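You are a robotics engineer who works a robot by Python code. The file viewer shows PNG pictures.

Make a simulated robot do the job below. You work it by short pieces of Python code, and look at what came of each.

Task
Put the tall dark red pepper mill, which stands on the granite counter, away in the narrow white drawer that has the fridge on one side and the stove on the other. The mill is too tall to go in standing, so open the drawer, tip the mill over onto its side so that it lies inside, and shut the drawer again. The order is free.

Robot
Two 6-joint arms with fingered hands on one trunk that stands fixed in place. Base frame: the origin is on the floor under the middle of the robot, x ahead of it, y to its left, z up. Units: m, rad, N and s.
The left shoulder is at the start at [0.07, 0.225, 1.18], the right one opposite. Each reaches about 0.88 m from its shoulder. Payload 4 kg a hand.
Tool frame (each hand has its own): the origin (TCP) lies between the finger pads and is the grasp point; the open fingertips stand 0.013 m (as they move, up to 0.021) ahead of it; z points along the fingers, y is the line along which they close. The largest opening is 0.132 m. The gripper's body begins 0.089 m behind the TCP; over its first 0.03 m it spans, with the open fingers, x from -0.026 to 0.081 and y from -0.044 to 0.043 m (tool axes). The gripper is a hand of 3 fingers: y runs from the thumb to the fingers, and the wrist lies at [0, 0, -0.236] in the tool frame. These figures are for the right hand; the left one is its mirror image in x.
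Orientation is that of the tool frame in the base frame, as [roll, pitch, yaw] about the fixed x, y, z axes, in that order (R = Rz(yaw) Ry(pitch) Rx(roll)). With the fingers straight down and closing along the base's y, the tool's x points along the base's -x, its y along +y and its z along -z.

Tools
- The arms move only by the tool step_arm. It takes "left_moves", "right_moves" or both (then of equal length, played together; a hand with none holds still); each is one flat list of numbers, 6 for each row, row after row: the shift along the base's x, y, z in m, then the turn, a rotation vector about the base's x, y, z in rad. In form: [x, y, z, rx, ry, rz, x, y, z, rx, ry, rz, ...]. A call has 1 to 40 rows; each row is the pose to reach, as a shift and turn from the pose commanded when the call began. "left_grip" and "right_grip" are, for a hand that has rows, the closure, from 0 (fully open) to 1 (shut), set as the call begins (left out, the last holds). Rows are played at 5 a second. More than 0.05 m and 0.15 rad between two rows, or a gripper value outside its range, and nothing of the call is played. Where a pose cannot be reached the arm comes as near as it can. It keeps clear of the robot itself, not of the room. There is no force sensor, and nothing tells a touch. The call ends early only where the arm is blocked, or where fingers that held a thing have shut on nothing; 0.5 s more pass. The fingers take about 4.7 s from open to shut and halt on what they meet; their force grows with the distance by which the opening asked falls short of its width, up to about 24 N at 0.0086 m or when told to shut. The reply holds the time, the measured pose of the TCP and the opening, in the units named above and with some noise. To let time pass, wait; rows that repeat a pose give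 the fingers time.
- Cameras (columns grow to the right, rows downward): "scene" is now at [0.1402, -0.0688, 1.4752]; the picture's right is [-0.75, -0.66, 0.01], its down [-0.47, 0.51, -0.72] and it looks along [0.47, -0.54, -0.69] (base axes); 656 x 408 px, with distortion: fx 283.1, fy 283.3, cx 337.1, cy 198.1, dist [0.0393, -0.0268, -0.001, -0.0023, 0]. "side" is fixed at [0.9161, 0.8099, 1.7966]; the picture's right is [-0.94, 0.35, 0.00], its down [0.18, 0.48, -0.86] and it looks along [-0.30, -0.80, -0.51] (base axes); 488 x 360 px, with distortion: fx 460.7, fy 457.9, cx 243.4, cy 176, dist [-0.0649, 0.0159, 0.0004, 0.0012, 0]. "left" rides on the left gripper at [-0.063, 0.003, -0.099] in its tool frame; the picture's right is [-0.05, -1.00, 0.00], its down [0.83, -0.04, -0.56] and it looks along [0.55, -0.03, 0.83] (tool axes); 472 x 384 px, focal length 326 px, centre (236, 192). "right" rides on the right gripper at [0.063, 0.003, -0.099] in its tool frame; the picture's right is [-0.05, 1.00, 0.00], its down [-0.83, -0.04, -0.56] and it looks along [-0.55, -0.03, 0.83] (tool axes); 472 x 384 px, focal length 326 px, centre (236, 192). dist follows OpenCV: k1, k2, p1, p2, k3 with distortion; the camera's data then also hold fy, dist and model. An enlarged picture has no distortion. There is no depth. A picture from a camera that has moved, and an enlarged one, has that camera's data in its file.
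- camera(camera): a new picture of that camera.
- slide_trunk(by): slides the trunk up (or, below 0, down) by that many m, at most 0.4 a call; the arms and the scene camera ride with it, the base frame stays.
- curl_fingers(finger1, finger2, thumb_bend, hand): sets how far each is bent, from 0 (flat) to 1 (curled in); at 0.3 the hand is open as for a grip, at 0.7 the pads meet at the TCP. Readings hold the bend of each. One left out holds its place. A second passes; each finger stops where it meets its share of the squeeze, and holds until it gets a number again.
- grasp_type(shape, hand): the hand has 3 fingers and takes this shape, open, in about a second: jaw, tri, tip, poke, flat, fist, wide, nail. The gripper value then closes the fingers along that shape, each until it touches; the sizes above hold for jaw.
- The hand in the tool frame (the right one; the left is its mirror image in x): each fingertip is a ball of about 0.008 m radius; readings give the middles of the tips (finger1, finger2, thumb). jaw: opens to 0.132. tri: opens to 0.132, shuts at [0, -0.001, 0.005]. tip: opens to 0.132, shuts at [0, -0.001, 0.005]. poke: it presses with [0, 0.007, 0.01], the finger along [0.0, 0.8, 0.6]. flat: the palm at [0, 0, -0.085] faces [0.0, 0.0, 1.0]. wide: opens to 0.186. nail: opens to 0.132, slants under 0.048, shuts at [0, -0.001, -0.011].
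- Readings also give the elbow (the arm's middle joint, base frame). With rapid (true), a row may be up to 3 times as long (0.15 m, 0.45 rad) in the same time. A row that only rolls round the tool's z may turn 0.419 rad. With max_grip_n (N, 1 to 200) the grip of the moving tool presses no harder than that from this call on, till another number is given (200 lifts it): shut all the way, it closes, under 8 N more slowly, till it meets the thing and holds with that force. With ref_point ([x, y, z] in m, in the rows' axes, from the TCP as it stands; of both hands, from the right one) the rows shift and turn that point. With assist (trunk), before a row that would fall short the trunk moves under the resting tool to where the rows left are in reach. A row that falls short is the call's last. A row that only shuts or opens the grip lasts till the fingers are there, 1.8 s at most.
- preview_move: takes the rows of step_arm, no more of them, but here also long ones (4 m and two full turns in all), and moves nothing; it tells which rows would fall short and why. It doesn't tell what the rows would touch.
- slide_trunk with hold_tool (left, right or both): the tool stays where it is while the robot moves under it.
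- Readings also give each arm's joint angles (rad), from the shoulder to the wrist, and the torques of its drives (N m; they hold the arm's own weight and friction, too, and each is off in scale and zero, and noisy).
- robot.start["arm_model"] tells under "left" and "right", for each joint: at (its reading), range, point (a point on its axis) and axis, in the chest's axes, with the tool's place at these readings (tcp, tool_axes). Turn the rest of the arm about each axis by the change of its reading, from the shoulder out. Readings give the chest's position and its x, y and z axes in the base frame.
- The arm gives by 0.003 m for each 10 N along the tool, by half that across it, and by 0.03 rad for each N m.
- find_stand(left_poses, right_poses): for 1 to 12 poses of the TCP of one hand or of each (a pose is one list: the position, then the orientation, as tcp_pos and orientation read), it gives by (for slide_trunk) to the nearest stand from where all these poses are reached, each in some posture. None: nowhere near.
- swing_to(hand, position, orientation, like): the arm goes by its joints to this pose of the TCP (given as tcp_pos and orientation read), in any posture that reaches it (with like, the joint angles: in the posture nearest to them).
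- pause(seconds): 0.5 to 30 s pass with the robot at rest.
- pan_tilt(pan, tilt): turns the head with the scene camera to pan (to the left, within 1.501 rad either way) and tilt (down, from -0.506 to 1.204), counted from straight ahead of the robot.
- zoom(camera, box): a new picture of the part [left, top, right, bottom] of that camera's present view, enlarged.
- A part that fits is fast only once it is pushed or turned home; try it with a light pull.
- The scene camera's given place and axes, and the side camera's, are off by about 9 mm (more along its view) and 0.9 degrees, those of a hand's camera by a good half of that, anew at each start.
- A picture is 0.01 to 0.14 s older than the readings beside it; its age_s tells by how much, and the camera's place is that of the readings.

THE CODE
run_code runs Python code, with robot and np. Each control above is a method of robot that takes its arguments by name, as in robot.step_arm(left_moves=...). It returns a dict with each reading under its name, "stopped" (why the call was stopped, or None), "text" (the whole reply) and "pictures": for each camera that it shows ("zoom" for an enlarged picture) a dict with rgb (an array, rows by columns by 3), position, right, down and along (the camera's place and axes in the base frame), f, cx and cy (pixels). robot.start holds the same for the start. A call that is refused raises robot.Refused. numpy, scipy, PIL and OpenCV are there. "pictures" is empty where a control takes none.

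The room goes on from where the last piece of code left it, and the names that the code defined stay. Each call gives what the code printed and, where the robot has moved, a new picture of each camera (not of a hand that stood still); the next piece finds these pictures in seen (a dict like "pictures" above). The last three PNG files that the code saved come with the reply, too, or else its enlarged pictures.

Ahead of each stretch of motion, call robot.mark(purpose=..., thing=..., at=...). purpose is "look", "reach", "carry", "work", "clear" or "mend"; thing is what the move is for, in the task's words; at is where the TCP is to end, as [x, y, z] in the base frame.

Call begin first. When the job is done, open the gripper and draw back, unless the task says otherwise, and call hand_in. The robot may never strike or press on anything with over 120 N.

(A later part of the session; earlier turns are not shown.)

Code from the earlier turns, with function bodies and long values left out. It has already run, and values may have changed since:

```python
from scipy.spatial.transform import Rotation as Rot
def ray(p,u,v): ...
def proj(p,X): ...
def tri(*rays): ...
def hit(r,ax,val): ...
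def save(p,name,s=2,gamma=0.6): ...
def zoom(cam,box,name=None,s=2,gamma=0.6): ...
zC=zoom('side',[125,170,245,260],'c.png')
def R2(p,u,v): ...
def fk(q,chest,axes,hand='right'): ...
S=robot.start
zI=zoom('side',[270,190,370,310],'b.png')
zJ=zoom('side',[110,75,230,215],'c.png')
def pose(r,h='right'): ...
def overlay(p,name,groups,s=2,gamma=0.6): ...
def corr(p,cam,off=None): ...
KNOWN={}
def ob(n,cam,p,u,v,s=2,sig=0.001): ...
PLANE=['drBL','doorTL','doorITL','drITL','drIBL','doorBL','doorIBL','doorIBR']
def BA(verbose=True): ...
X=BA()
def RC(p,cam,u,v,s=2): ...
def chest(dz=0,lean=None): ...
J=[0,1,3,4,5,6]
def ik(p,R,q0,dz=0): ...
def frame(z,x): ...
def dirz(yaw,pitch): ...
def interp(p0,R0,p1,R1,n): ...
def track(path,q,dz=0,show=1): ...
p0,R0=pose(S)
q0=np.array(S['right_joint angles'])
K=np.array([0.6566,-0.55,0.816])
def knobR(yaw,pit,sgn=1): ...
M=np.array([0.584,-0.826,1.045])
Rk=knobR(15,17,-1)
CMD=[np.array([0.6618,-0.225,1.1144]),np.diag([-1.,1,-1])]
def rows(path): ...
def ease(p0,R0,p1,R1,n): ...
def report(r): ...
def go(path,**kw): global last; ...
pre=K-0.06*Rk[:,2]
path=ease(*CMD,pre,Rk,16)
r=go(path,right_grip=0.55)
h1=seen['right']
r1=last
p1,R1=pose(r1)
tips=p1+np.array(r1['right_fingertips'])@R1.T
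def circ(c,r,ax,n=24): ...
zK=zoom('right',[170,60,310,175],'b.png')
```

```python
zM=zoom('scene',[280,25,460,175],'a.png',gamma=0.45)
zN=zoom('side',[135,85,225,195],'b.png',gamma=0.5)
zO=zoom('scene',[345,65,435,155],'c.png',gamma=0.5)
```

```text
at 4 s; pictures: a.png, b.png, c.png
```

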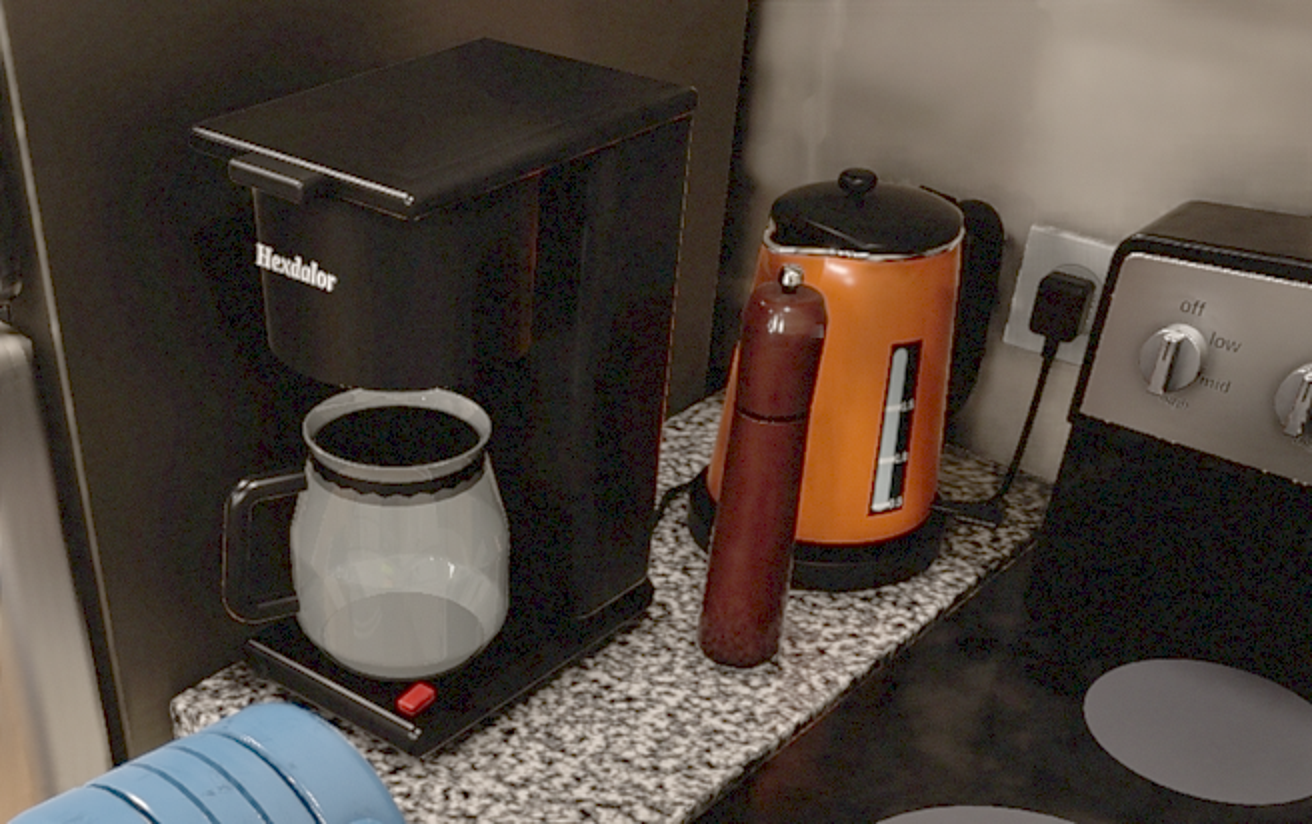

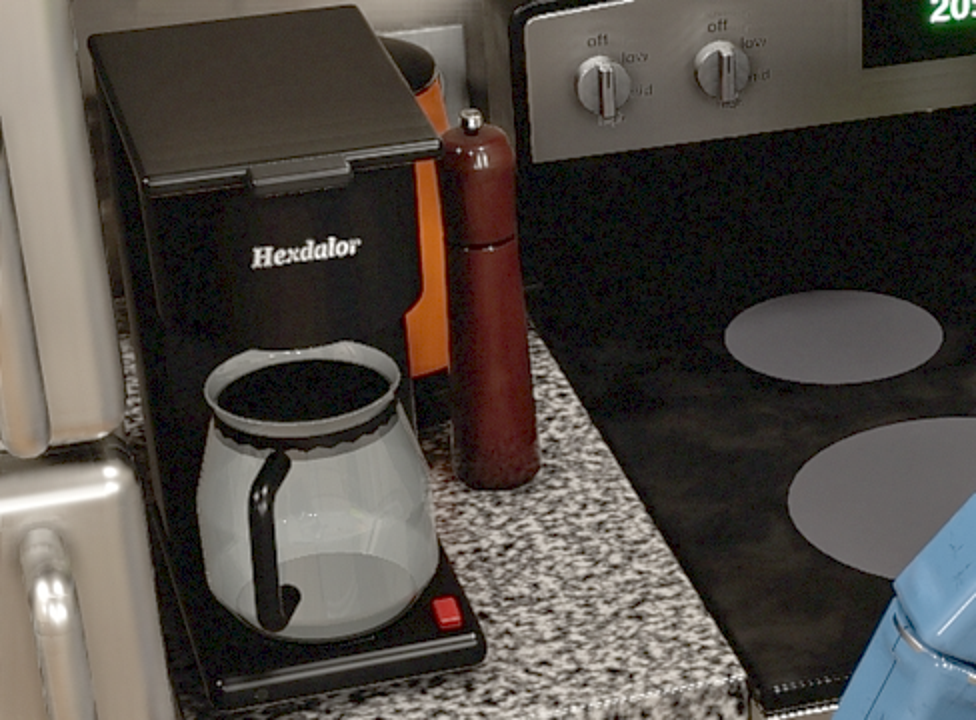

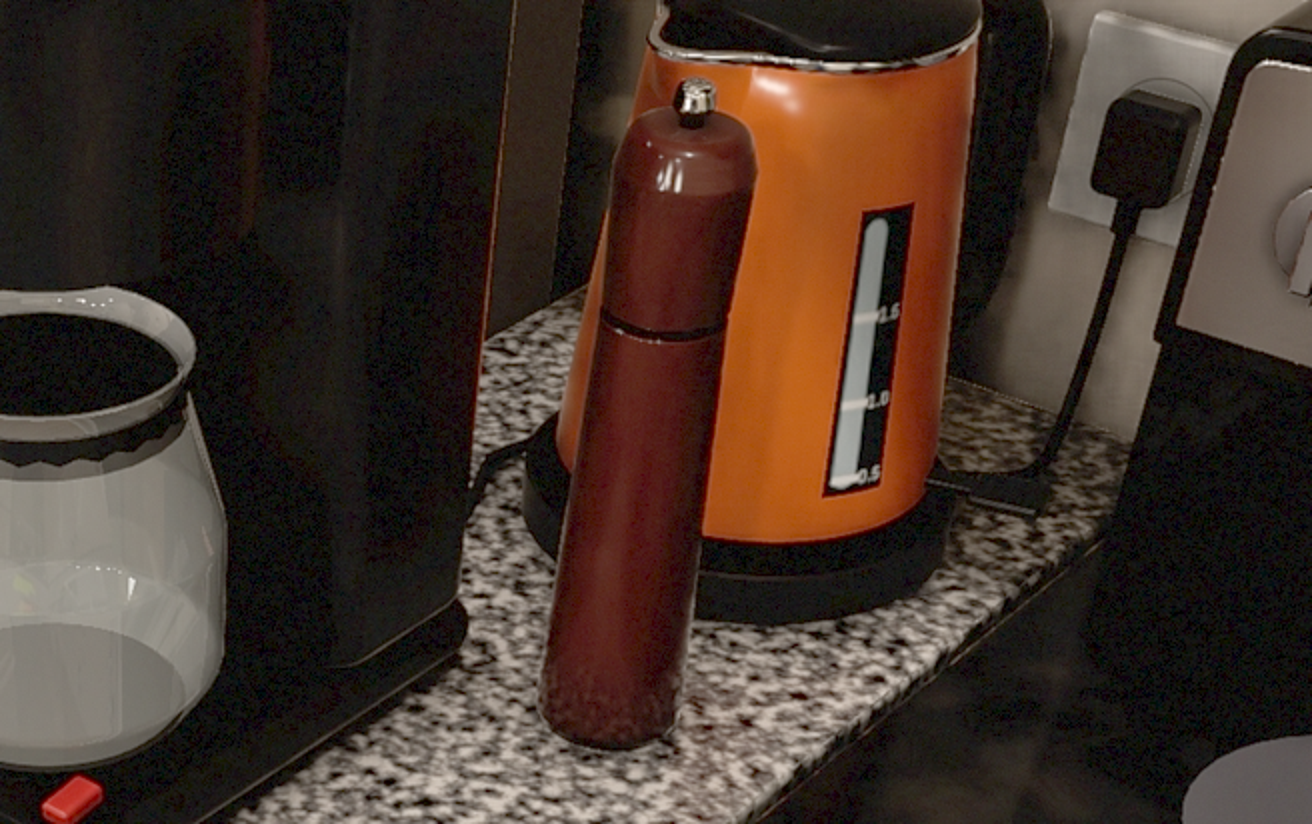

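```python
for n,u,v in [('drITL',296,463),('drIBL',513,570),('drBL',537,664),('doorTL',555,673),('doorITL',799,671),('drIBR',1347,36)]: ob(n,'right',h1,u,v,3,0.0007)
ob('drIBR','side',zC,670,382);PLANE.append('drIBR')
ob('knob','right',zK,467,482,2,0.0007)
for i,(u,v) in enumerate([(998,412),(980,563),(420,523)]):
    KNOWN['t1_%d'%i]=tips[i];ob('t1_%d'%i,'right',h1,u,v,3,0.001)
ob('switch','side',zN,446,610);ob('switch','scene',zM,416,696)
ob('cofBR','side',zN,356,6);ob('cofBR','scene',zM,695,89)
ob('cofBL','side',zN,90,36);ob('cofBL','scene',zM,485,39)
ob('cofFR','side',zN,438,143);ob('cofFR','scene',zM,411,201)
X=BA()
print('stem base',hit(RC(zK,'right',456,250),1,X['drBL'][1]))
def axis_pt(p,cam,a,b,c):
    o,d1=RC(p,cam,*a);o,d2=RC(p,cam,*b);d=(d1+d2);d/=np.linalg.norm(d)
    t=((np.array(c[:2])-o[:2])@d[:2])/(d[:2]@d[:2]);return o+t*d,round(t*np.arccos(d1@d2),4)
mt=X['milltop']
for a,b in [((540,690),(683,700)),((563,540),(702,555)),((582,420),(714,432)),((601,310),(727,320)),((612,175),(757,185))]: print(axis_pt(zO,'scene',a,b,mt))
for a,b in [((453,466),(540,460)),((450,350),(529,345)),((446,240),(517,236))]: print(axis_pt(zN,'side',a,b,mt))
print(hit(RC(zO,'scene',606,750),2,0.92),hit(RC(zN,'side',498,490),2,0.92))
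print('coffee base back',hit(RC(zO,'scene',460,655),2,0.92),'kettle base',hit(RC(zO,'scene',760,625),2,0.92),hit(RC(zO,'scene',525,520),2,0.92),hit(RC(zO,'scene',942,555),2,0.92))
```

```text
cost 20.49016963702687 plane [-0.5711  0.0044]
{'side': array([ 0.0003, -0.001 , -0.0012,  0.0072, -0.0057, -0.0019]), 'scene': array([-0.007 ,  0.0012, -0.0084,  0.0049,  0.0004,  0.0096]), 'right': array([-0.001 ,  0.0037, -0.011 , -0.0001,  0.0008,  0.0064])}
cofBL [ 0.793  -0.8152  1.2383]
cofBR [ 0.6461 -0.8119  1.2394]
cofFR [ 0.6472 -0.5971  1.2366]
dknob [ 0.5416 -0.547   0.6659]
doorBL [ 0.8022 -0.5704  0.1033]
doorIBL [ 0.745  -0.5709  0.1602]
doorIBR [ 0.5688 -0.5713  0.1587]
doorITL [ 0.7451 -0.5709  0.6776]
doorTL [ 0.8005 -0.5701  0.7354]
drBL [ 0.8012 -0.5705  0.7423]
drIBL [ 0.7619 -0.5702  0.7817]
drIBR [ 0.5522 -0.5715  0.7808]
drITL [ 0.762  -0.5707  0.8455]
knob [ 0.657  -0.5427  0.8148]
milltop [ 0.5825 -0.8271  1.1577]
stoveknob [ 0.4433 -1.0501  1.0948]
switch [ 0.6625 -0.6097  0.9585]
[('t1_2', 'right', 1.6)]
stem base [ 0.6573 -0.5705  0.8141]
(array([ 0.5819, -0.8274,  0.9315]), np.float64(0.0545))
(array([ 0.582 , -0.8274,  0.9945]), np.float64(0.051))
(array([ 0.5826, -0.827 ,  1.0424]), np.float64(0.0466))
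(array([ 0.5826, -0.827 ,  1.0835]), np.float64(0.0431))
(array([ 0.5823, -0.8272,  1.1302]), np.float64(0.0477))
(array([ 0.5834, -0.8273,  0.9283]), np.float64(0.0542))
(array([ 0.5822, -0.827 ,  1.0083]), np.float64(0.0482))
(array([ 0.5819, -0.827 ,  1.081 ]), np.float64(0.0424))
[ 0.5707 -0.8101  0.92  ] [ 0.5879 -0.8074  0.92  ]
coffee base back [ 0.653  -0.8274  0.92  ] kettle base [ 0.5757 -0.9278  0.92  ] [ 0.6975 -0.9339  0.92  ] [ 0.5485 -1.0282  0.92  ]
at 4 s; pictures: none, as the robot has not moved
```

```python
K=np.array([0.657,-0.5603,0.8142])-0.005*Rk[:,2]
robot.mark(purpose='reach',thing='knob of the narrow white drawer',at=K.tolist())
r=go(ease(*CMD,K,Rk,5))
r=go([(K,Rk)],right_grip=1.0)
zK=zoom('right',[100,80,400,320],'a.png')
zL=zoom('side',[160,190,230,250],'b.png')
```

```text
stopped None
time_s 5.7
right_tcp_pos [0.6529, -0.5532, 0.8187]
right_orientation [-2.007, -0.78, -2.564]
right_width 0.0596
right_bend [0.52, 0.52, 0.52]
right_fingertips [[0.0125, 0.0383, 0.004], [-0.012, 0.038, 0.0054], [-0.0001, -0.0386, 0.0039]]
right_joint angles [1.573, 0.215, 0.0, 0.995, -1.808, -1.059, -1.398]
right_joint torques [18.44, 4.3, -0.39, -4.09, -0.76, -1.25, -0.14]
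chest position [0.0227, 0.0021, 1.1789]
chest axes [[0.9998, 0.0, -0.0189], [0.0, 1.0, -0.0017], [0.0189, 0.0017, 0.9998]]
err [-0.0029  0.0025  0.003 ] [ 0.008   0.0023 -0.001 ]
stopped None
time_s 8.0
right_tcp_pos [0.6551, -0.5559, 0.8194]
right_orientation [-2.006, -0.773, -2.577]
right_width 0.0244
right_bend [0.64, 0.65, 0.65]
right_fingertips [[0.0114, 0.0218, -0.0006], [-0.0117, 0.0174, 0.0047], [0.0005, -0.0126, 0.002]]
right_joint angles [1.569, 0.216, 0.0, 0.983, -1.803, -1.059, -1.401]
right_joint torques [15.99, 1.67, -0.04, -3.0, -0.27, -0.69, -0.18]
chest position [0.0231, -0.0004, 1.1794]
chest axes [[0.9998, 0.0, -0.0191], [0.0, 1.0, -0.0004], [0.0191, 0.0004, 0.9998]]
err [-0.0007 -0.0002  0.0037] [ 0.0112 -0.004  -0.0132]
at 8 s; pictures: scene, right, side, a.png, b.png
```

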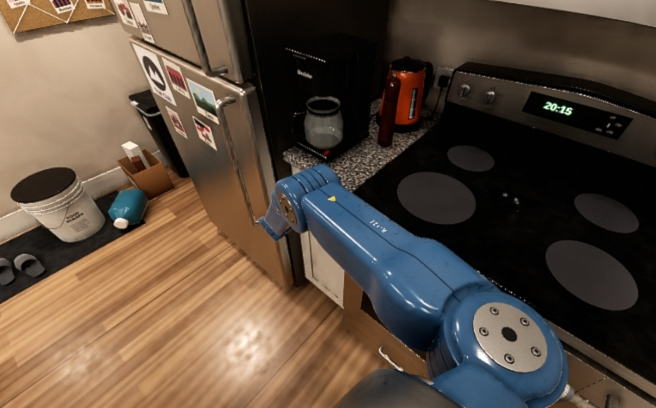

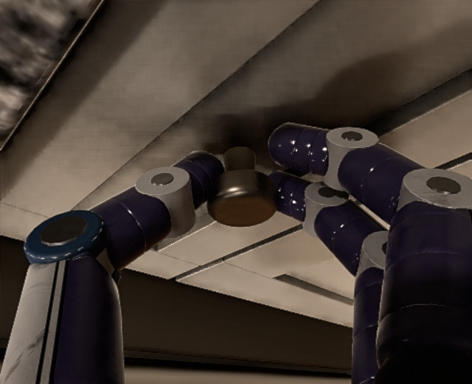

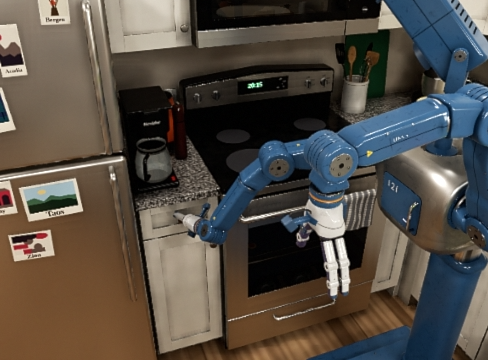

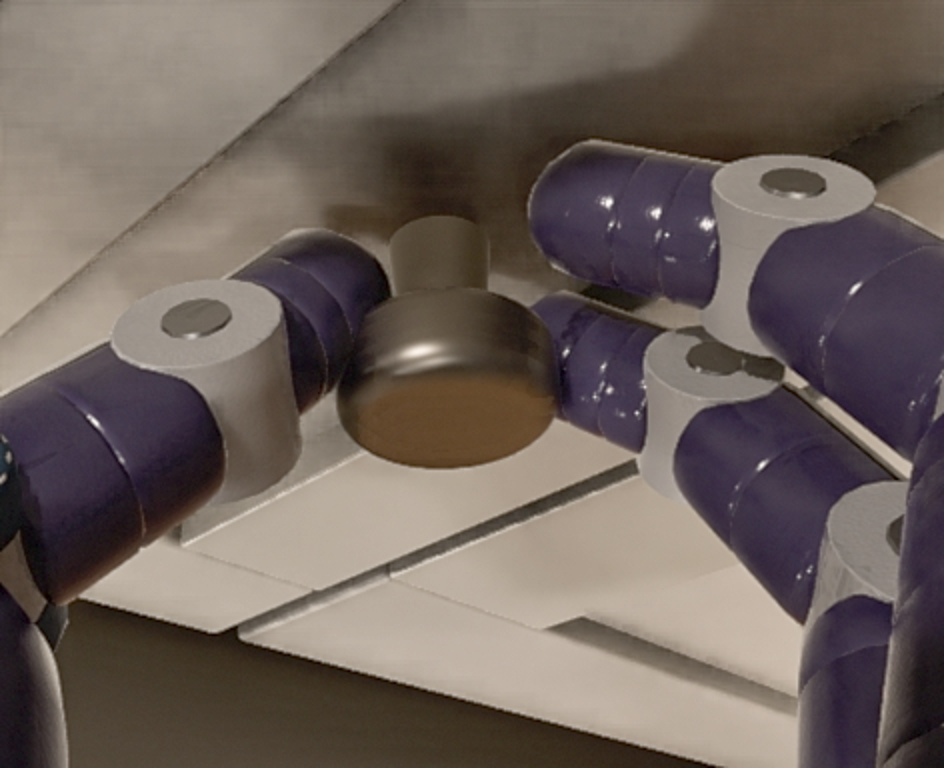

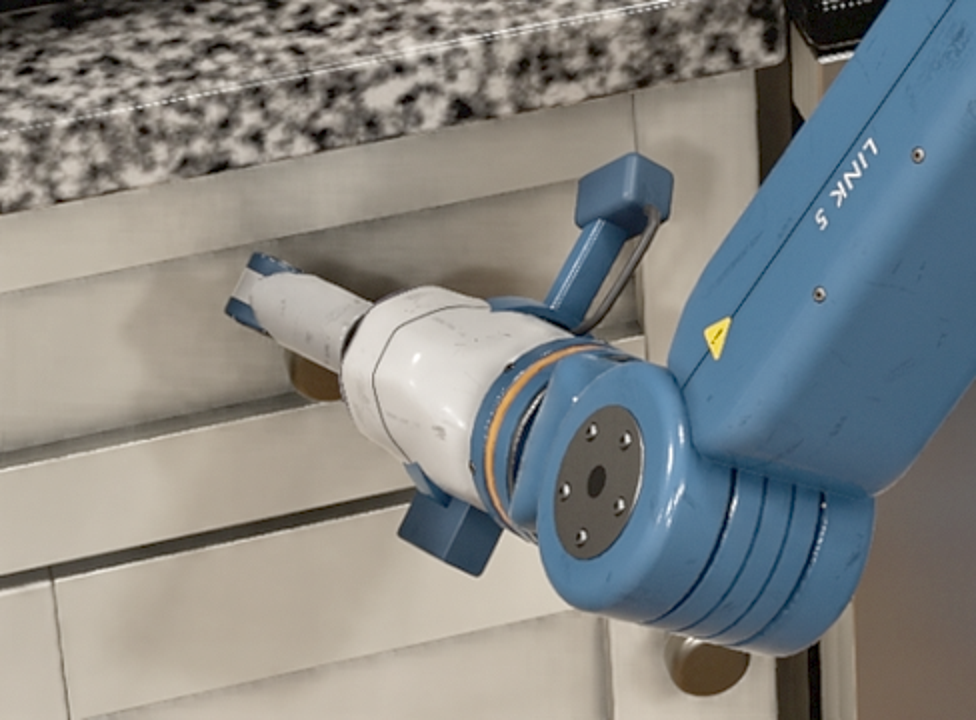

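```python
robot.mark(purpose='work',thing='pull the narrow white drawer open',at=(K+[0,0.33,0]).tolist())
r=go([(K+[0,d,0],Rk) for d in (0.002,0.004,0.007,0.011,0.017,0.026,0.038,0.052,0.066,0.08)],right_grip=1.0)
```

```text
stopped None
time_s 10.5
right_tcp_pos [0.6548, -0.4785, 0.8198]
right_orientation [-1.995, -0.777, -2.588]
right_width 0.0222
right_bend [0.64, 0.64, 0.66]
right_fingertips [[0.0121, 0.0207, 0.0012], [-0.0117, 0.0174, 0.0047], [0.0001, -0.0127, 0.0026]]
right_joint angles [1.585, 0.066, 0.0, 1.038, -1.688, -1.157, -1.375]
right_joint torques [15.34, -3.07, 0.27, -1.71, -0.18, 0.86, -0.09]
chest position [0.0224, 0.0003, 1.181]
chest axes [[0.9998, 0.0, -0.0183], [0.0, 1.0, -0.0005], [0.0183, 0.0005, 0.9998]]
err [-0.001  -0.0028  0.0041] [ 0.0025 -0.0049 -0.0165]
at 10 s; pictures: scene, right, side
```

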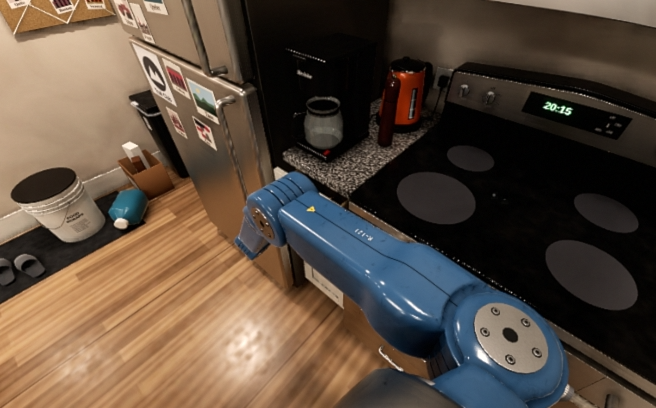

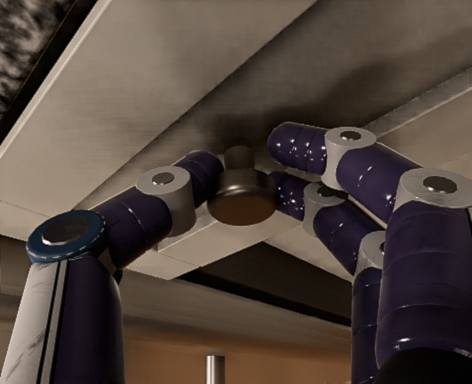

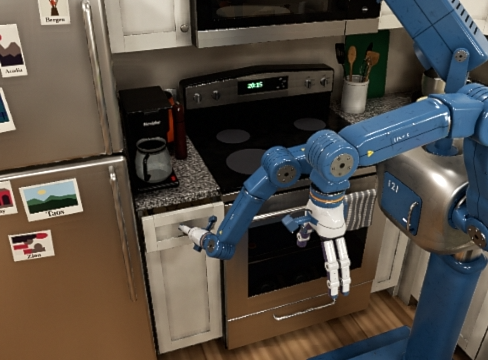

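```python
path=ease(*CMD,K+[-0.001,0.335,0.001],Rk,16)
print(robot.preview_move(right_moves=rows(path))['text'])
r=go(path)
zP=zoom('side',[120,160,300,320],'a.png')
zQ=zoom('scene',[170,130,380,290],'b.png')
```

```text
every row is in reach
right fingertips at the last pose, as now bent (base frame): [[0.63, -0.226, 0.811], [0.649, -0.221, 0.796], [0.664, -0.224, 0.824]]
stopped None
time_s 14.1
right_tcp_pos [0.6549, -0.2232, 0.8197]
right_orientation [-1.991, -0.78, -2.591]
right_width 0.0213
right_bend [0.64, 0.65, 0.66]
right_fingertips [[0.0121, 0.0195, 0.0016], [-0.0117, 0.0174, 0.0047], [-0.0004, -0.014, 0.0033]]
right_joint angles [1.426, -0.386, 0.0, 0.672, -1.318, -1.489, -1.559]
right_joint torques [12.86, -3.21, -0.35, -2.07, 0.65, -0.31, -0.2]
chest position [0.0235, -0.0004, 1.1794]
chest axes [[0.9998, 0.0, -0.0193], [0.0, 1.0, 0.0], [0.0193, 0.0, 0.9998]]
err [ 0.0001 -0.0025  0.003 ] [-0.0015 -0.0039 -0.0167]
at 14 s; pictures: scene, right, side, a.png, b.png
```

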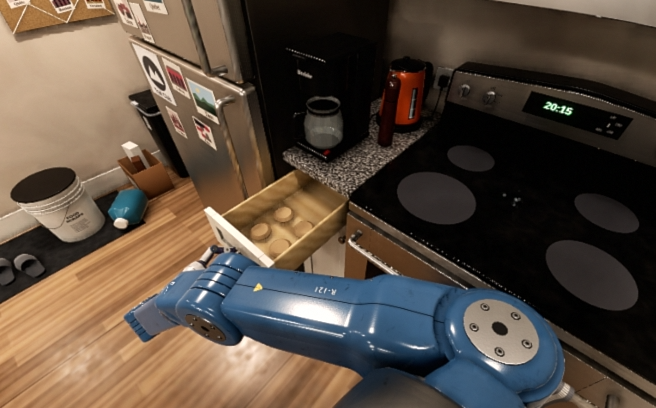

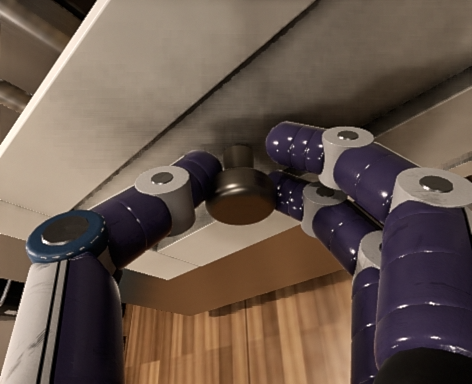

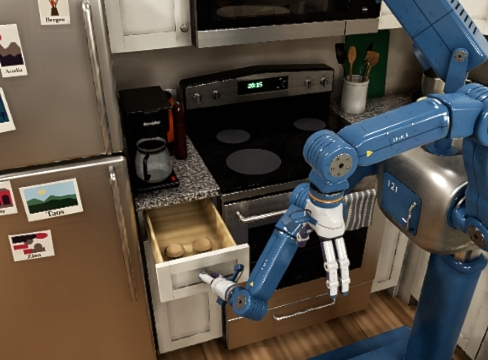

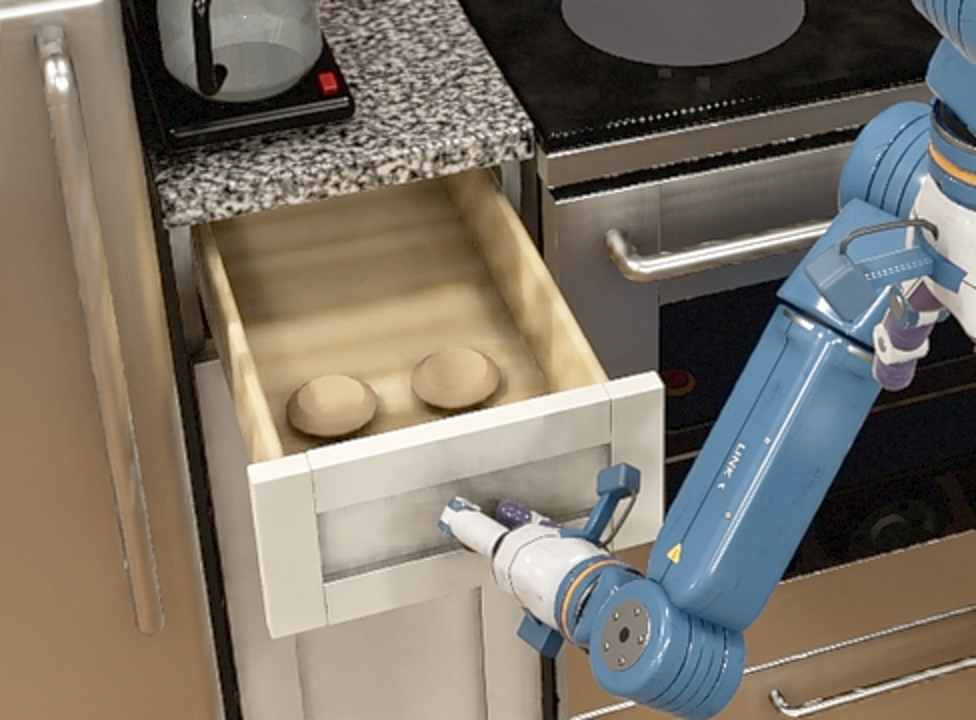

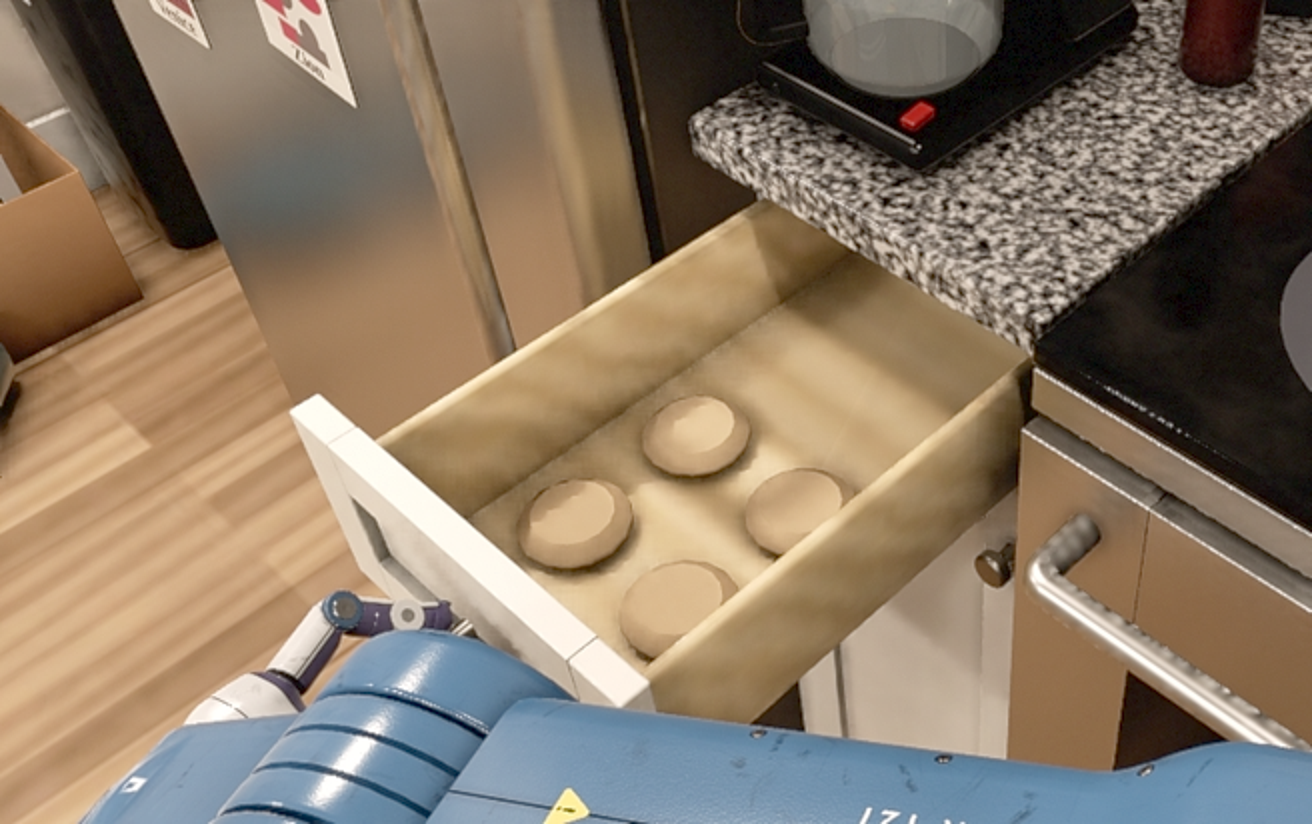

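```python
a,e=tri(RC(zP,'side',332,406),RC(zQ,'scene',696,436));print('disc1',a,e,axis_pt(zP,'side',(287,408),(378,404),a))
b,e=tri(RC(zP,'side',455,379),RC(zQ,'scene',802,514));print('disc2',b,e,axis_pt(zP,'side',(411,381),(500,376),b))
for uv in [(575,524),(681,611)]: print(hit(RC(zQ,'scene',*uv),2,a[2]))
print('front TL',tri(RC(zP,'side',250,486),RC(zQ,'scene',290,411)),tri(RC(zP,'side',247,466),RC(zQ,'scene',319,394)))
print('front TR',tri(RC(zP,'side',664,388),RC(zQ,'scene',626,707)),tri(RC(zP,'side',655,371),RC(zQ,'scene',650,681)))
def line3(p1,c1,a,b,p2,c2,c,d):
    o1,u1=RC(p1,c1,*a);_,v1=RC(p1,c1,*b);o2,u2=RC(p2,c2,*c);_,v2=RC(p2,c2,*d)
    n1=np.cross(u1,v1)
    return [o2+w*((o1-o2)@n1)/(w@n1) for w in (u2,v2)]
print('left wall top outer',line3(zP,'side',(198,226),(266,462),zQ,'scene',(376,440),(760,200)))
print('right wall top inner',line3(zP,'side',(480,172),(592,383),zQ,'scene',(643,672),(1020,352)))
zR=zoom('side',[135,185,255,275],'a.png',3)
zS=zoom('scene',[210,160,360,275],'b.png')
```

```text
disc1 [ 0.7118 -0.4415  0.766 ] [0.0001, 0.0001] (array([ 0.7113, -0.4414,  0.766 ]), np.float64(0.0706))
disc2 [ 0.6117 -0.4424  0.7642] [0.0001, 0.0001] (array([ 0.6112, -0.4423,  0.7648]), np.float64(0.0709))
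[ 0.7109 -0.3412  0.766 ]
[ 0.6102 -0.3415  0.766 ]
front TL (array([ 0.804 , -0.2395,  0.8821]), [0.0003, 0.0003]) (array([ 0.8023, -0.2572,  0.884 ]), [0.0, 0.0])
front TR (array([ 0.5108, -0.2417,  0.8808]), [0.001, 0.001]) (array([ 0.5115, -0.2575,  0.8842]), [0.0009, 0.0009])
left wall top outer [array([ 0.7849, -0.2714,  0.8465]), array([ 0.7808, -0.5736,  0.8515])]
right wall top inner [array([ 0.543 , -0.2721,  0.846 ]), array([ 0.5441, -0.5725,  0.8565])]
at 14 s; pictures: a.png, b.png
```

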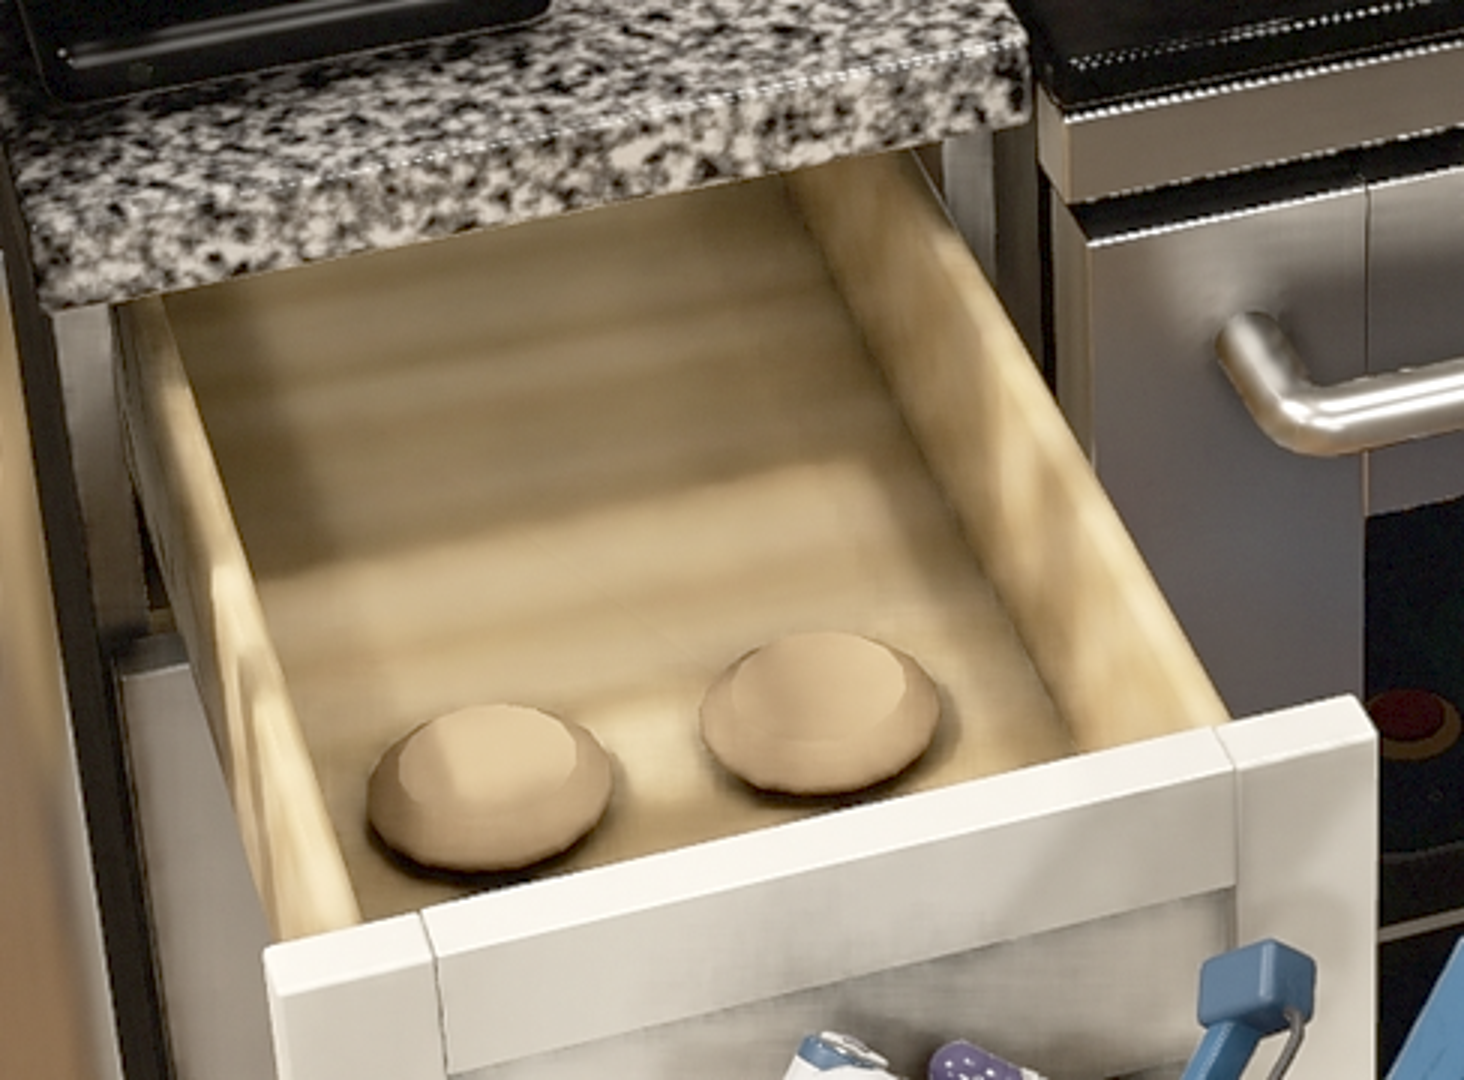

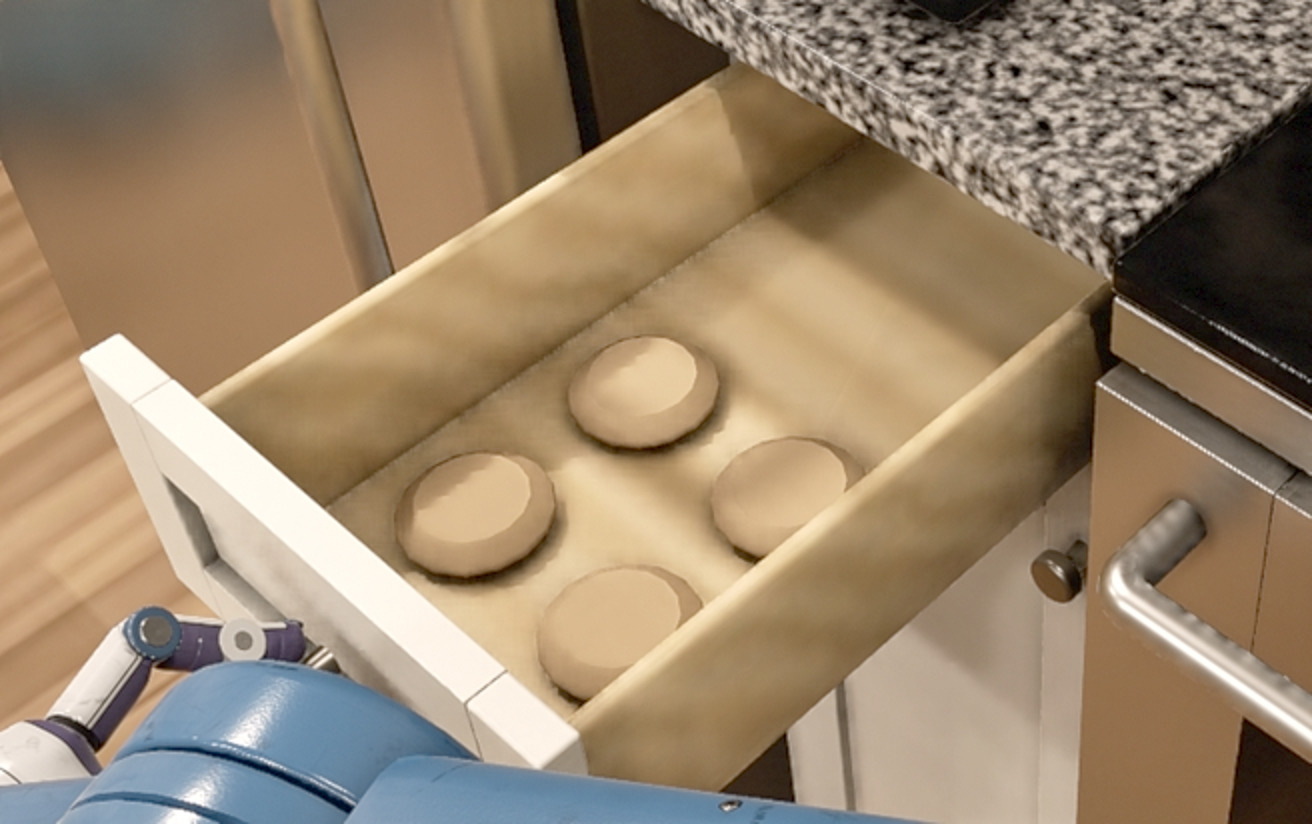

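```python
def tool_hit(p,cam,r,u,v,s,ax,val):
    o,d=RC(p,cam,u,v,s);pp,RR=pose(r)
    return hit((RR.T@(o-pp),RR.T@d),ax,val)
print('f1 distal',tool_hit(h1,'right',r1,1171,404,3,0,0.0215),'mid',tool_hit(h1,'right',r1,1410,570,3,0,0.0225))
print('th distal',tool_hit(h1,'right',r1,308,548,3,0,0.011),'mid',tool_hit(h1,'right',r1,35,730,3,0,0.013))
for n,uv in dict(boxTL=(541,408),boxBL=(549,473),boxBR=(580,468),camTop=(766,380),camOut=(794,405),camBot=(773,442),camIn=(744,430),cable=(755,371),bodyL=(586,470),bodyR=(700,465),wristL=(540,200)).items():
    print(n,tool_hit(zJ,'side',S,*uv,2,1,0.0),tool_hit(zJ,'side',S,*uv,2,1,0.012))
for n,uv in dict(camTop=(300,143),camOut=(252,183),camBot=(311,250),camIn=(352,218),boxT=(642,80),boxB=(635,162)).items():
    print('L',n,[ (lambda o,d,pp,RR: hit((RR.T@(o-pp),RR.T@d),1,y))(*RC(zI,'side',*uv),*pose(S,'left')) for y in (0,0.012)])
print('floor right',hit(RC(zR,'side',1075,745,3),0,0.543),hit(RC(zR,'side',790,178,3),0,0.543))
print('floor left',hit(RC(zS,'scene',330,505),0,0.771),hit(RC(zS,'scene',860,140),0,0.771))
print('counter lower edge',line3(zR,'side',(60,312,3),(1025,122,3),zS,'scene',(740,60),(1090,265)))
print('counter corner R',tri(RC(zR,'side',1027,38,3),RC(zS,'scene',1112,232)))
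zT=zoom('side',[190,250,280,330],'a.png')
```

```text
f1 distal [ 0.0215  0.0496 -0.0141] mid [ 0.0225  0.0541 -0.0478]
th distal [ 0.011  -0.0444 -0.0168] mid [ 0.013  -0.0568 -0.0477]
boxTL [-0.0472  0.     -0.1384] [-0.0496  0.012  -0.1447]
boxBL [-0.0455  0.     -0.1005] [-0.048   0.012  -0.1073]
boxBR [-0.0292  0.     -0.1004] [-0.0319  0.012  -0.1072]
camTop [ 0.072   0.     -0.1338] [ 0.0682  0.012  -0.1402]
camOut [ 0.0872  0.     -0.1165] [ 0.0832  0.012  -0.123 ]
camBot [ 0.0753  0.     -0.0965] [ 0.0714  0.012  -0.1033]
camIn [ 0.0594  0.     -0.1066] [ 0.0557  0.012  -0.1133]
cable [ 0.0661  0.     -0.14  ] [ 0.0624  0.012  -0.1463]
bodyL [-0.0262  0.     -0.0987] [-0.0289  0.012  -0.1055]
bodyR [ 0.0348  0.     -0.0902] [ 0.0314  0.012  -0.0971]
wristL [-0.0402  0.     -0.2499] [-0.0427  0.012  -0.255 ]
L camTop [array([-0.07  ,  0.    , -0.1358]), array([-0.0761,  0.012 , -0.1452])]
L camOut [array([-0.0849,  0.    , -0.1252]), array([-0.0907,  0.012 , -0.1349])]
L camBot [array([-0.0643,  0.    , -0.0953]), array([-0.0705,  0.012 , -0.1055])]
L camIn [array([-0.0512,  0.    , -0.1038]), array([-0.0577,  0.012 , -0.1139])]
L boxT [array([ 0.0451,  0.    , -0.1309]), array([ 0.0366,  0.012 , -0.1404])]
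L boxB [array([ 0.0466,  0.    , -0.0999]), array([ 0.0381,  0.012 , -0.11  ])]
floor right [ 0.543  -0.407   0.7608] [ 0.543  -0.7216  0.7687]
floor left [ 0.771  -0.3032  0.7585] [ 0.771  -0.6479  0.7609]
counter lower edge [array([ 0.7413, -0.5463,  0.8899]), array([ 0.5299, -0.5513,  0.8866])]
counter corner R (array([ 0.5109, -0.5407,  0.924 ]), [0.0003, 0.0003])
at 14 s; pictures: a.png
```

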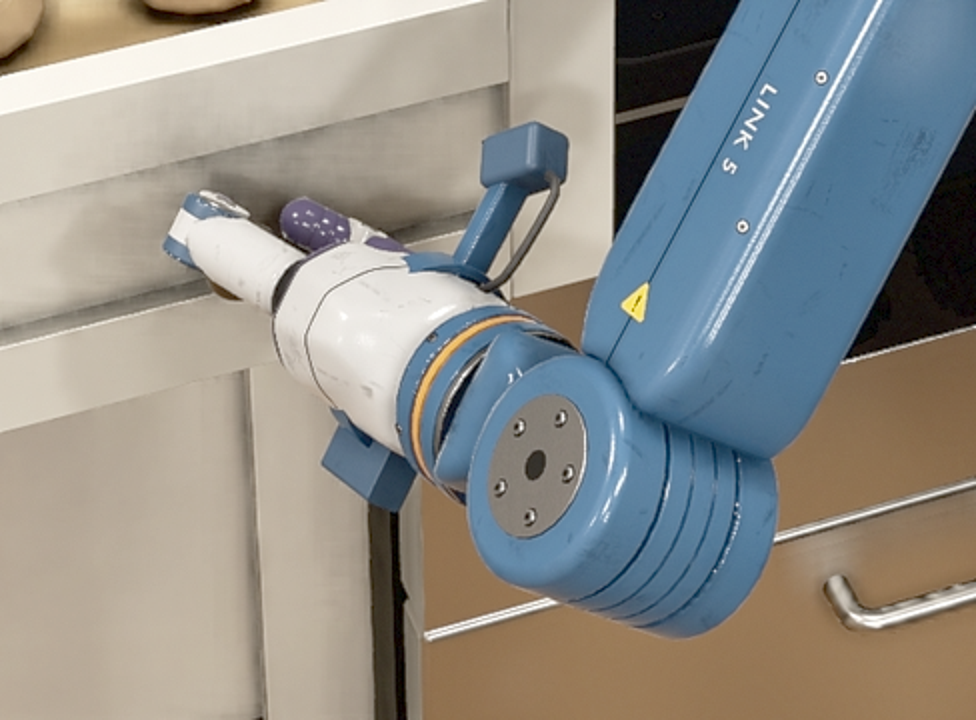

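```python
def seg(a,b,r,n): return [list(np.array(a)+(np.array(b)-np.array(a))*t)+[r] for t in np.linspace(0,1,n)]
def hand_sph(w):
    d=(w-0.06)/2;s=[]
    for x in (-0.012,0.012):
        s+=seg([x,0.038+d,0.005],[x,0.0496+0.8*d,-0.014],0.008,3)+seg([x,0.0496+0.8*d,-0.014],[x,0.054+0.45*d,-0.048],0.011,3)+seg([x,0.054+0.45*d,-0.048],[x,0.03,-0.09],0.012,3)
    s+=seg([0,-0.0385-d,0.004],[0,-0.045-0.8*d,-0.017],0.009,3)+seg([0,-0.045-0.8*d,-0.017],[0,-0.057-0.45*d,-0.048],0.012,3)+seg([0,-0.057-0.45*d,-0.048],[0,-0.03,-0.09],0.013,3)
    for z in (-0.112,-0.135): s+=seg([0,-0.02,z],[0,0.02,z],0.03,3)
    s+=seg([0,0,-0.16],[0,0,-0.2],0.038,3)+[[0,0,-0.236,0.058]]
    for y in (-0.012,0.015):
        for x,z in [(-0.047,-0.103),(-0.047,-0.124),(-0.047,-0.145),(0.075,-0.097),(0.086,-0.118),(0.07,-0.14),(0.056,-0.107)]: s.append([x,y,z,0.002])
    return np.array(s)
BOX={'counter':([0.505,-1.2,0.887],[0.812,-0.541,0.923]),'rail':([0.505,-1.2,0.86],[0.812,-0.585,0.89]),'cab':([0.505,-1.2,0],[0.812,-0.57,0.74]),
'coffee':([0.644,-0.835,0.92],[0.80,-0.595,1.242]),'kettle':([0.53,-1.08,0.92],[0.71,-0.9,1.17]),'stove':([-0.27,-1.2,0],[0.503,-0.53,0.925]),'ovenh':([-0.22,-0.53,0.79],[0.47,-0.465,0.86]),
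'fridge':([0.825,-1.2,0],[1.6,-0.455,1.8]),'frh':([0.86,-0.46,0.6],[0.89,-0.39,1.7]),'upper':([-0.27,-1.2,1.36],[0.82,-0.77,2.2]),
'front':([0.51,-0.258,0.741],[0.804,-0.238,0.885]),'knob':([0.645,-0.238,0.803],[0.669,-0.2105,0.826]),'wallR':([0.529,-0.8,0.745],[0.544,-0.258,0.855]),'wallL':([0.77,-0.8,0.745],[0.785,-0.258,0.855]),'floor':([0.53,-0.8,0.74],[0.785,-0.258,0.759])}
BN=list(BOX);BLO=np.array([BOX[n][0] for n in BN]);BHI=np.array([BOX[n][1] for n in BN])
MXY=np.array([0.5823,-0.8272])
def sdf(Sp,mill=True):
    d=np.maximum(BLO[None]-Sp[:,None,:3],Sp[:,None,:3]-BHI[None])
    D=np.linalg.norm(np.maximum(d,0),axis=2)+np.minimum(d.max(2),0)-Sp[:,3:4]
    if mill:
        c=np.column_stack([np.tile(MXY,(len(Sp),1)),np.clip(Sp[:,2],0.92,1.142)])
        D=np.column_stack([D,np.linalg.norm(Sp[:,:3]-c,axis=1)-0.024-Sp[:,3]])
    return D
def world(q,w,held=None):
    p,R,pts=fk(q,*chest());H=hand_sph(w) if np.isscalar(w) else w
    if held is not None: H=np.vstack([H,held])
    Sp=np.column_stack([p+H[:,:3]@R.T,H[:,3]])
    return np.vstack([Sp,seg(pts[4],pts[5],0.045,5),[list(pts[3])+[0.075]]]),p,R
def clear(q,w,held=None,mill=True,n=3):
    D=sdf(world(q,w,held)[0],mill).min(0);return [((BN+['mill'])[i],round(float(D[i]),3)) for i in np.argsort(D)[:n]]
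def mill_sph(Rm,h):
    a=Rm.T@[0,0,1];return np.array([list(a*(s-h))+[r] for s,r in [(0.015,0.031),(0.04,0.027),(0.07,0.026),(0.1,0.025),(0.13,0.023),(0.16,0.022),(0.185,0.023),(0.208,0.024),(0.238,0.008)]])
hg=0.135
for yaw,pit,up in [(25,37,1),(30,37,1),(35,37,1),(30,47,-1)]:
    Rm=frame(dirz(yaw,pit),[0,0,up]);M=np.array([*MXY,0.921+hg]);print('--',yaw,pit,up)
    for pp in (M,M-0.06*dirz(yaw,0),M-0.06*dirz(yaw,20),M+[-0.02,0.2,0.03]):
        q,e,pts=ik(pp,Rm,[2.3,0.9,0,1.3,-2,-0.7,2.7 if up>0 else -0.4]);print(np.round(q[J],2),round(e,4),clear(q,0.075))
    for roll in (0,10,15):
        Rp=Rot.from_rotvec([0,-np.radians(roll),0]).as_matrix()@frame([0,0,-1],[0,1,0])@frame(Rm.T@dirz(yaw,0),Rm.T@[0,0,1]).T
        q,e,pts=ik(np.array([0.661,-0.553,0.784]),Rp,[1.8,0.4,0,1,-1,-1,0.4 if up>0 else -2.7]);print(' place',roll,np.round(q[J],2),round(e,4),clear(q,0.046,mill=False))
```

```text
-- 25 37 1
[ 2.36  0.95  0.96 -1.59 -0.6   2.81] 0.0 [('coffee', 0.009), ('mill', 0.013), ('kettle', 0.035)]
[ 2.69  1.09  1.32 -1.98 -0.83  3.  ] 0.0074 [('mill', 0.034), ('coffee', 0.036), ('kettle', 0.087)]
[ 2.71  1.07  1.31 -1.97 -0.85  3.  ] 0.0 [('mill', 0.032), ('coffee', 0.033), ('kettle', 0.087)]
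[ 2.97  1.06  1.68 -1.93 -1.1   3.  ] 0.0555 [('coffee', 0.044), ('mill', 0.124), ('stove', 0.157)]
 place 0 [ 1.53  0.31  0.55 -0.78 -0.91  0.17] 0.0 [('floor', 0.006), ('counter', 0.01), ('cab', 0.032)]
 place 10 [ 1.68  0.35  0.88 -1.07 -0.67  0.54] 0.0 [('floor', 0.007), ('counter', 0.01), ('cab', 0.029)]
 place 15 [ 1.73  0.36  0.99 -1.25 -0.59  0.76] 0.0 [('floor', 0.005), ('counter', 0.01), ('cab', 0.027)]
-- 30 37 1
[ 2.42  1.    0.99 -1.62 -0.55  2.73] 0.0 [('coffee', 0.011), ('mill', 0.013), ('kettle', 0.032)]
[ 2.8   1.21  1.37 -2.09 -0.84  2.93] 0.0 [('mill', 0.035), ('coffee', 0.041), ('kettle', 0.085)]
[ 2.82  1.18  1.35 -2.03 -0.84  2.88] 0.0 [('mill', 0.032), ('coffee', 0.039), ('kettle', 0.082)]
[ 2.97  1.08  1.71 -1.99 -1.07  3.  ] 0.0403 [('coffee', 0.037), ('mill', 0.124), ('stove', 0.152)]
 place 0 [ 1.53  0.31  0.55 -0.78 -0.91  0.17] 0.0 [('floor', 0.006), ('counter', 0.01), ('cab', 0.032)]
 place 10 [ 1.68  0.35  0.88 -1.07 -0.67  0.54] 0.0 [('floor', 0.007), ('counter', 0.01), ('cab', 0.029)]
 place 15 [ 1.73  0.36  0.99 -1.25 -0.59  0.76] 0.0 [('floor', 0.005), ('counter', 0.01), ('cab', 0.027)]
-- 35 37 1
[ 2.48  1.05  1.01 -1.61 -0.5   2.6 ] 0.0 [('mill', 0.013), ('coffee', 0.013), ('kettle', 0.03)]
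[ 2.97  1.36  1.39 -2.16 -0.86  2.74] 0.0001 [('mill', 0.035), ('coffee', 0.048), ('kettle', 0.08)]
[ 2.96  1.31  1.37 -2.09 -0.86  2.7 ] 0.0 [('mill', 0.032), ('coffee', 0.046), ('kettle', 0.076)]
[ 2.97  1.11  1.73 -2.04 -1.04  3.  ] 0.0265 [('coffee', 0.031), ('mill', 0.125), ('stove', 0.148)]
 place 0 [ 1.53  0.31  0.55 -0.78 -0.91  0.17] 0.0 [('floor', 0.006), ('counter', 0.01), ('cab', 0.032)]
 place 10 [ 1.68  0.35  0.88 -1.07 -0.67  0.54] 0.0 [('floor', 0.007), ('counter', 0.01), ('cab', 0.029)]
 place 15 [ 1.73  0.36  0.99 -1.25 -0.59  0.76] 0.0 [('floor', 0.005), ('counter', 0.01), ('cab', 0.027)]
-- 30 47 -1
[ 2.27  0.92  0.72 -0.96 -0.67 -0.94] 0.0 [('coffee', 0.003), ('mill', 0.013), ('kettle', 0.038)]
[ 2.69  1.08  1.2  -1.63 -0.8  -0.51] 0.0 [('coffee', 0.033), ('mill', 0.034), ('kettle', 0.092)]
[ 2.7   1.06  1.17 -1.57 -0.82 -0.56] 0.0 [('coffee', 0.031), ('mill', 0.031), ('kettle', 0.088)]
[ 2.86  0.94  1.66 -1.77 -1.02 -0.08] 0.0 [('coffee', 0.023), ('counter', 0.143), ('stove', 0.15)]
 place 0 [ 1.47  0.26  0.52 -0.99 -0.97 -2.79] 0.0 [('floor', 0.005), ('counter', 0.006), ('cab', 0.03)]
 place 10 [ 1.61  0.28  0.83 -1.24 -0.79 -2.4 ] 0.0 [('floor', -0.0), ('counter', 0.006), ('cab', 0.026)]
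 place 15 [ 1.65  0.29  0.93 -1.39 -0.74 -2.2 ] 0.0 [('floor', -0.003), ('counter', 0.006), ('cab', 0.024)]
at 14 s; pictures: none, as the robot has not moved
```

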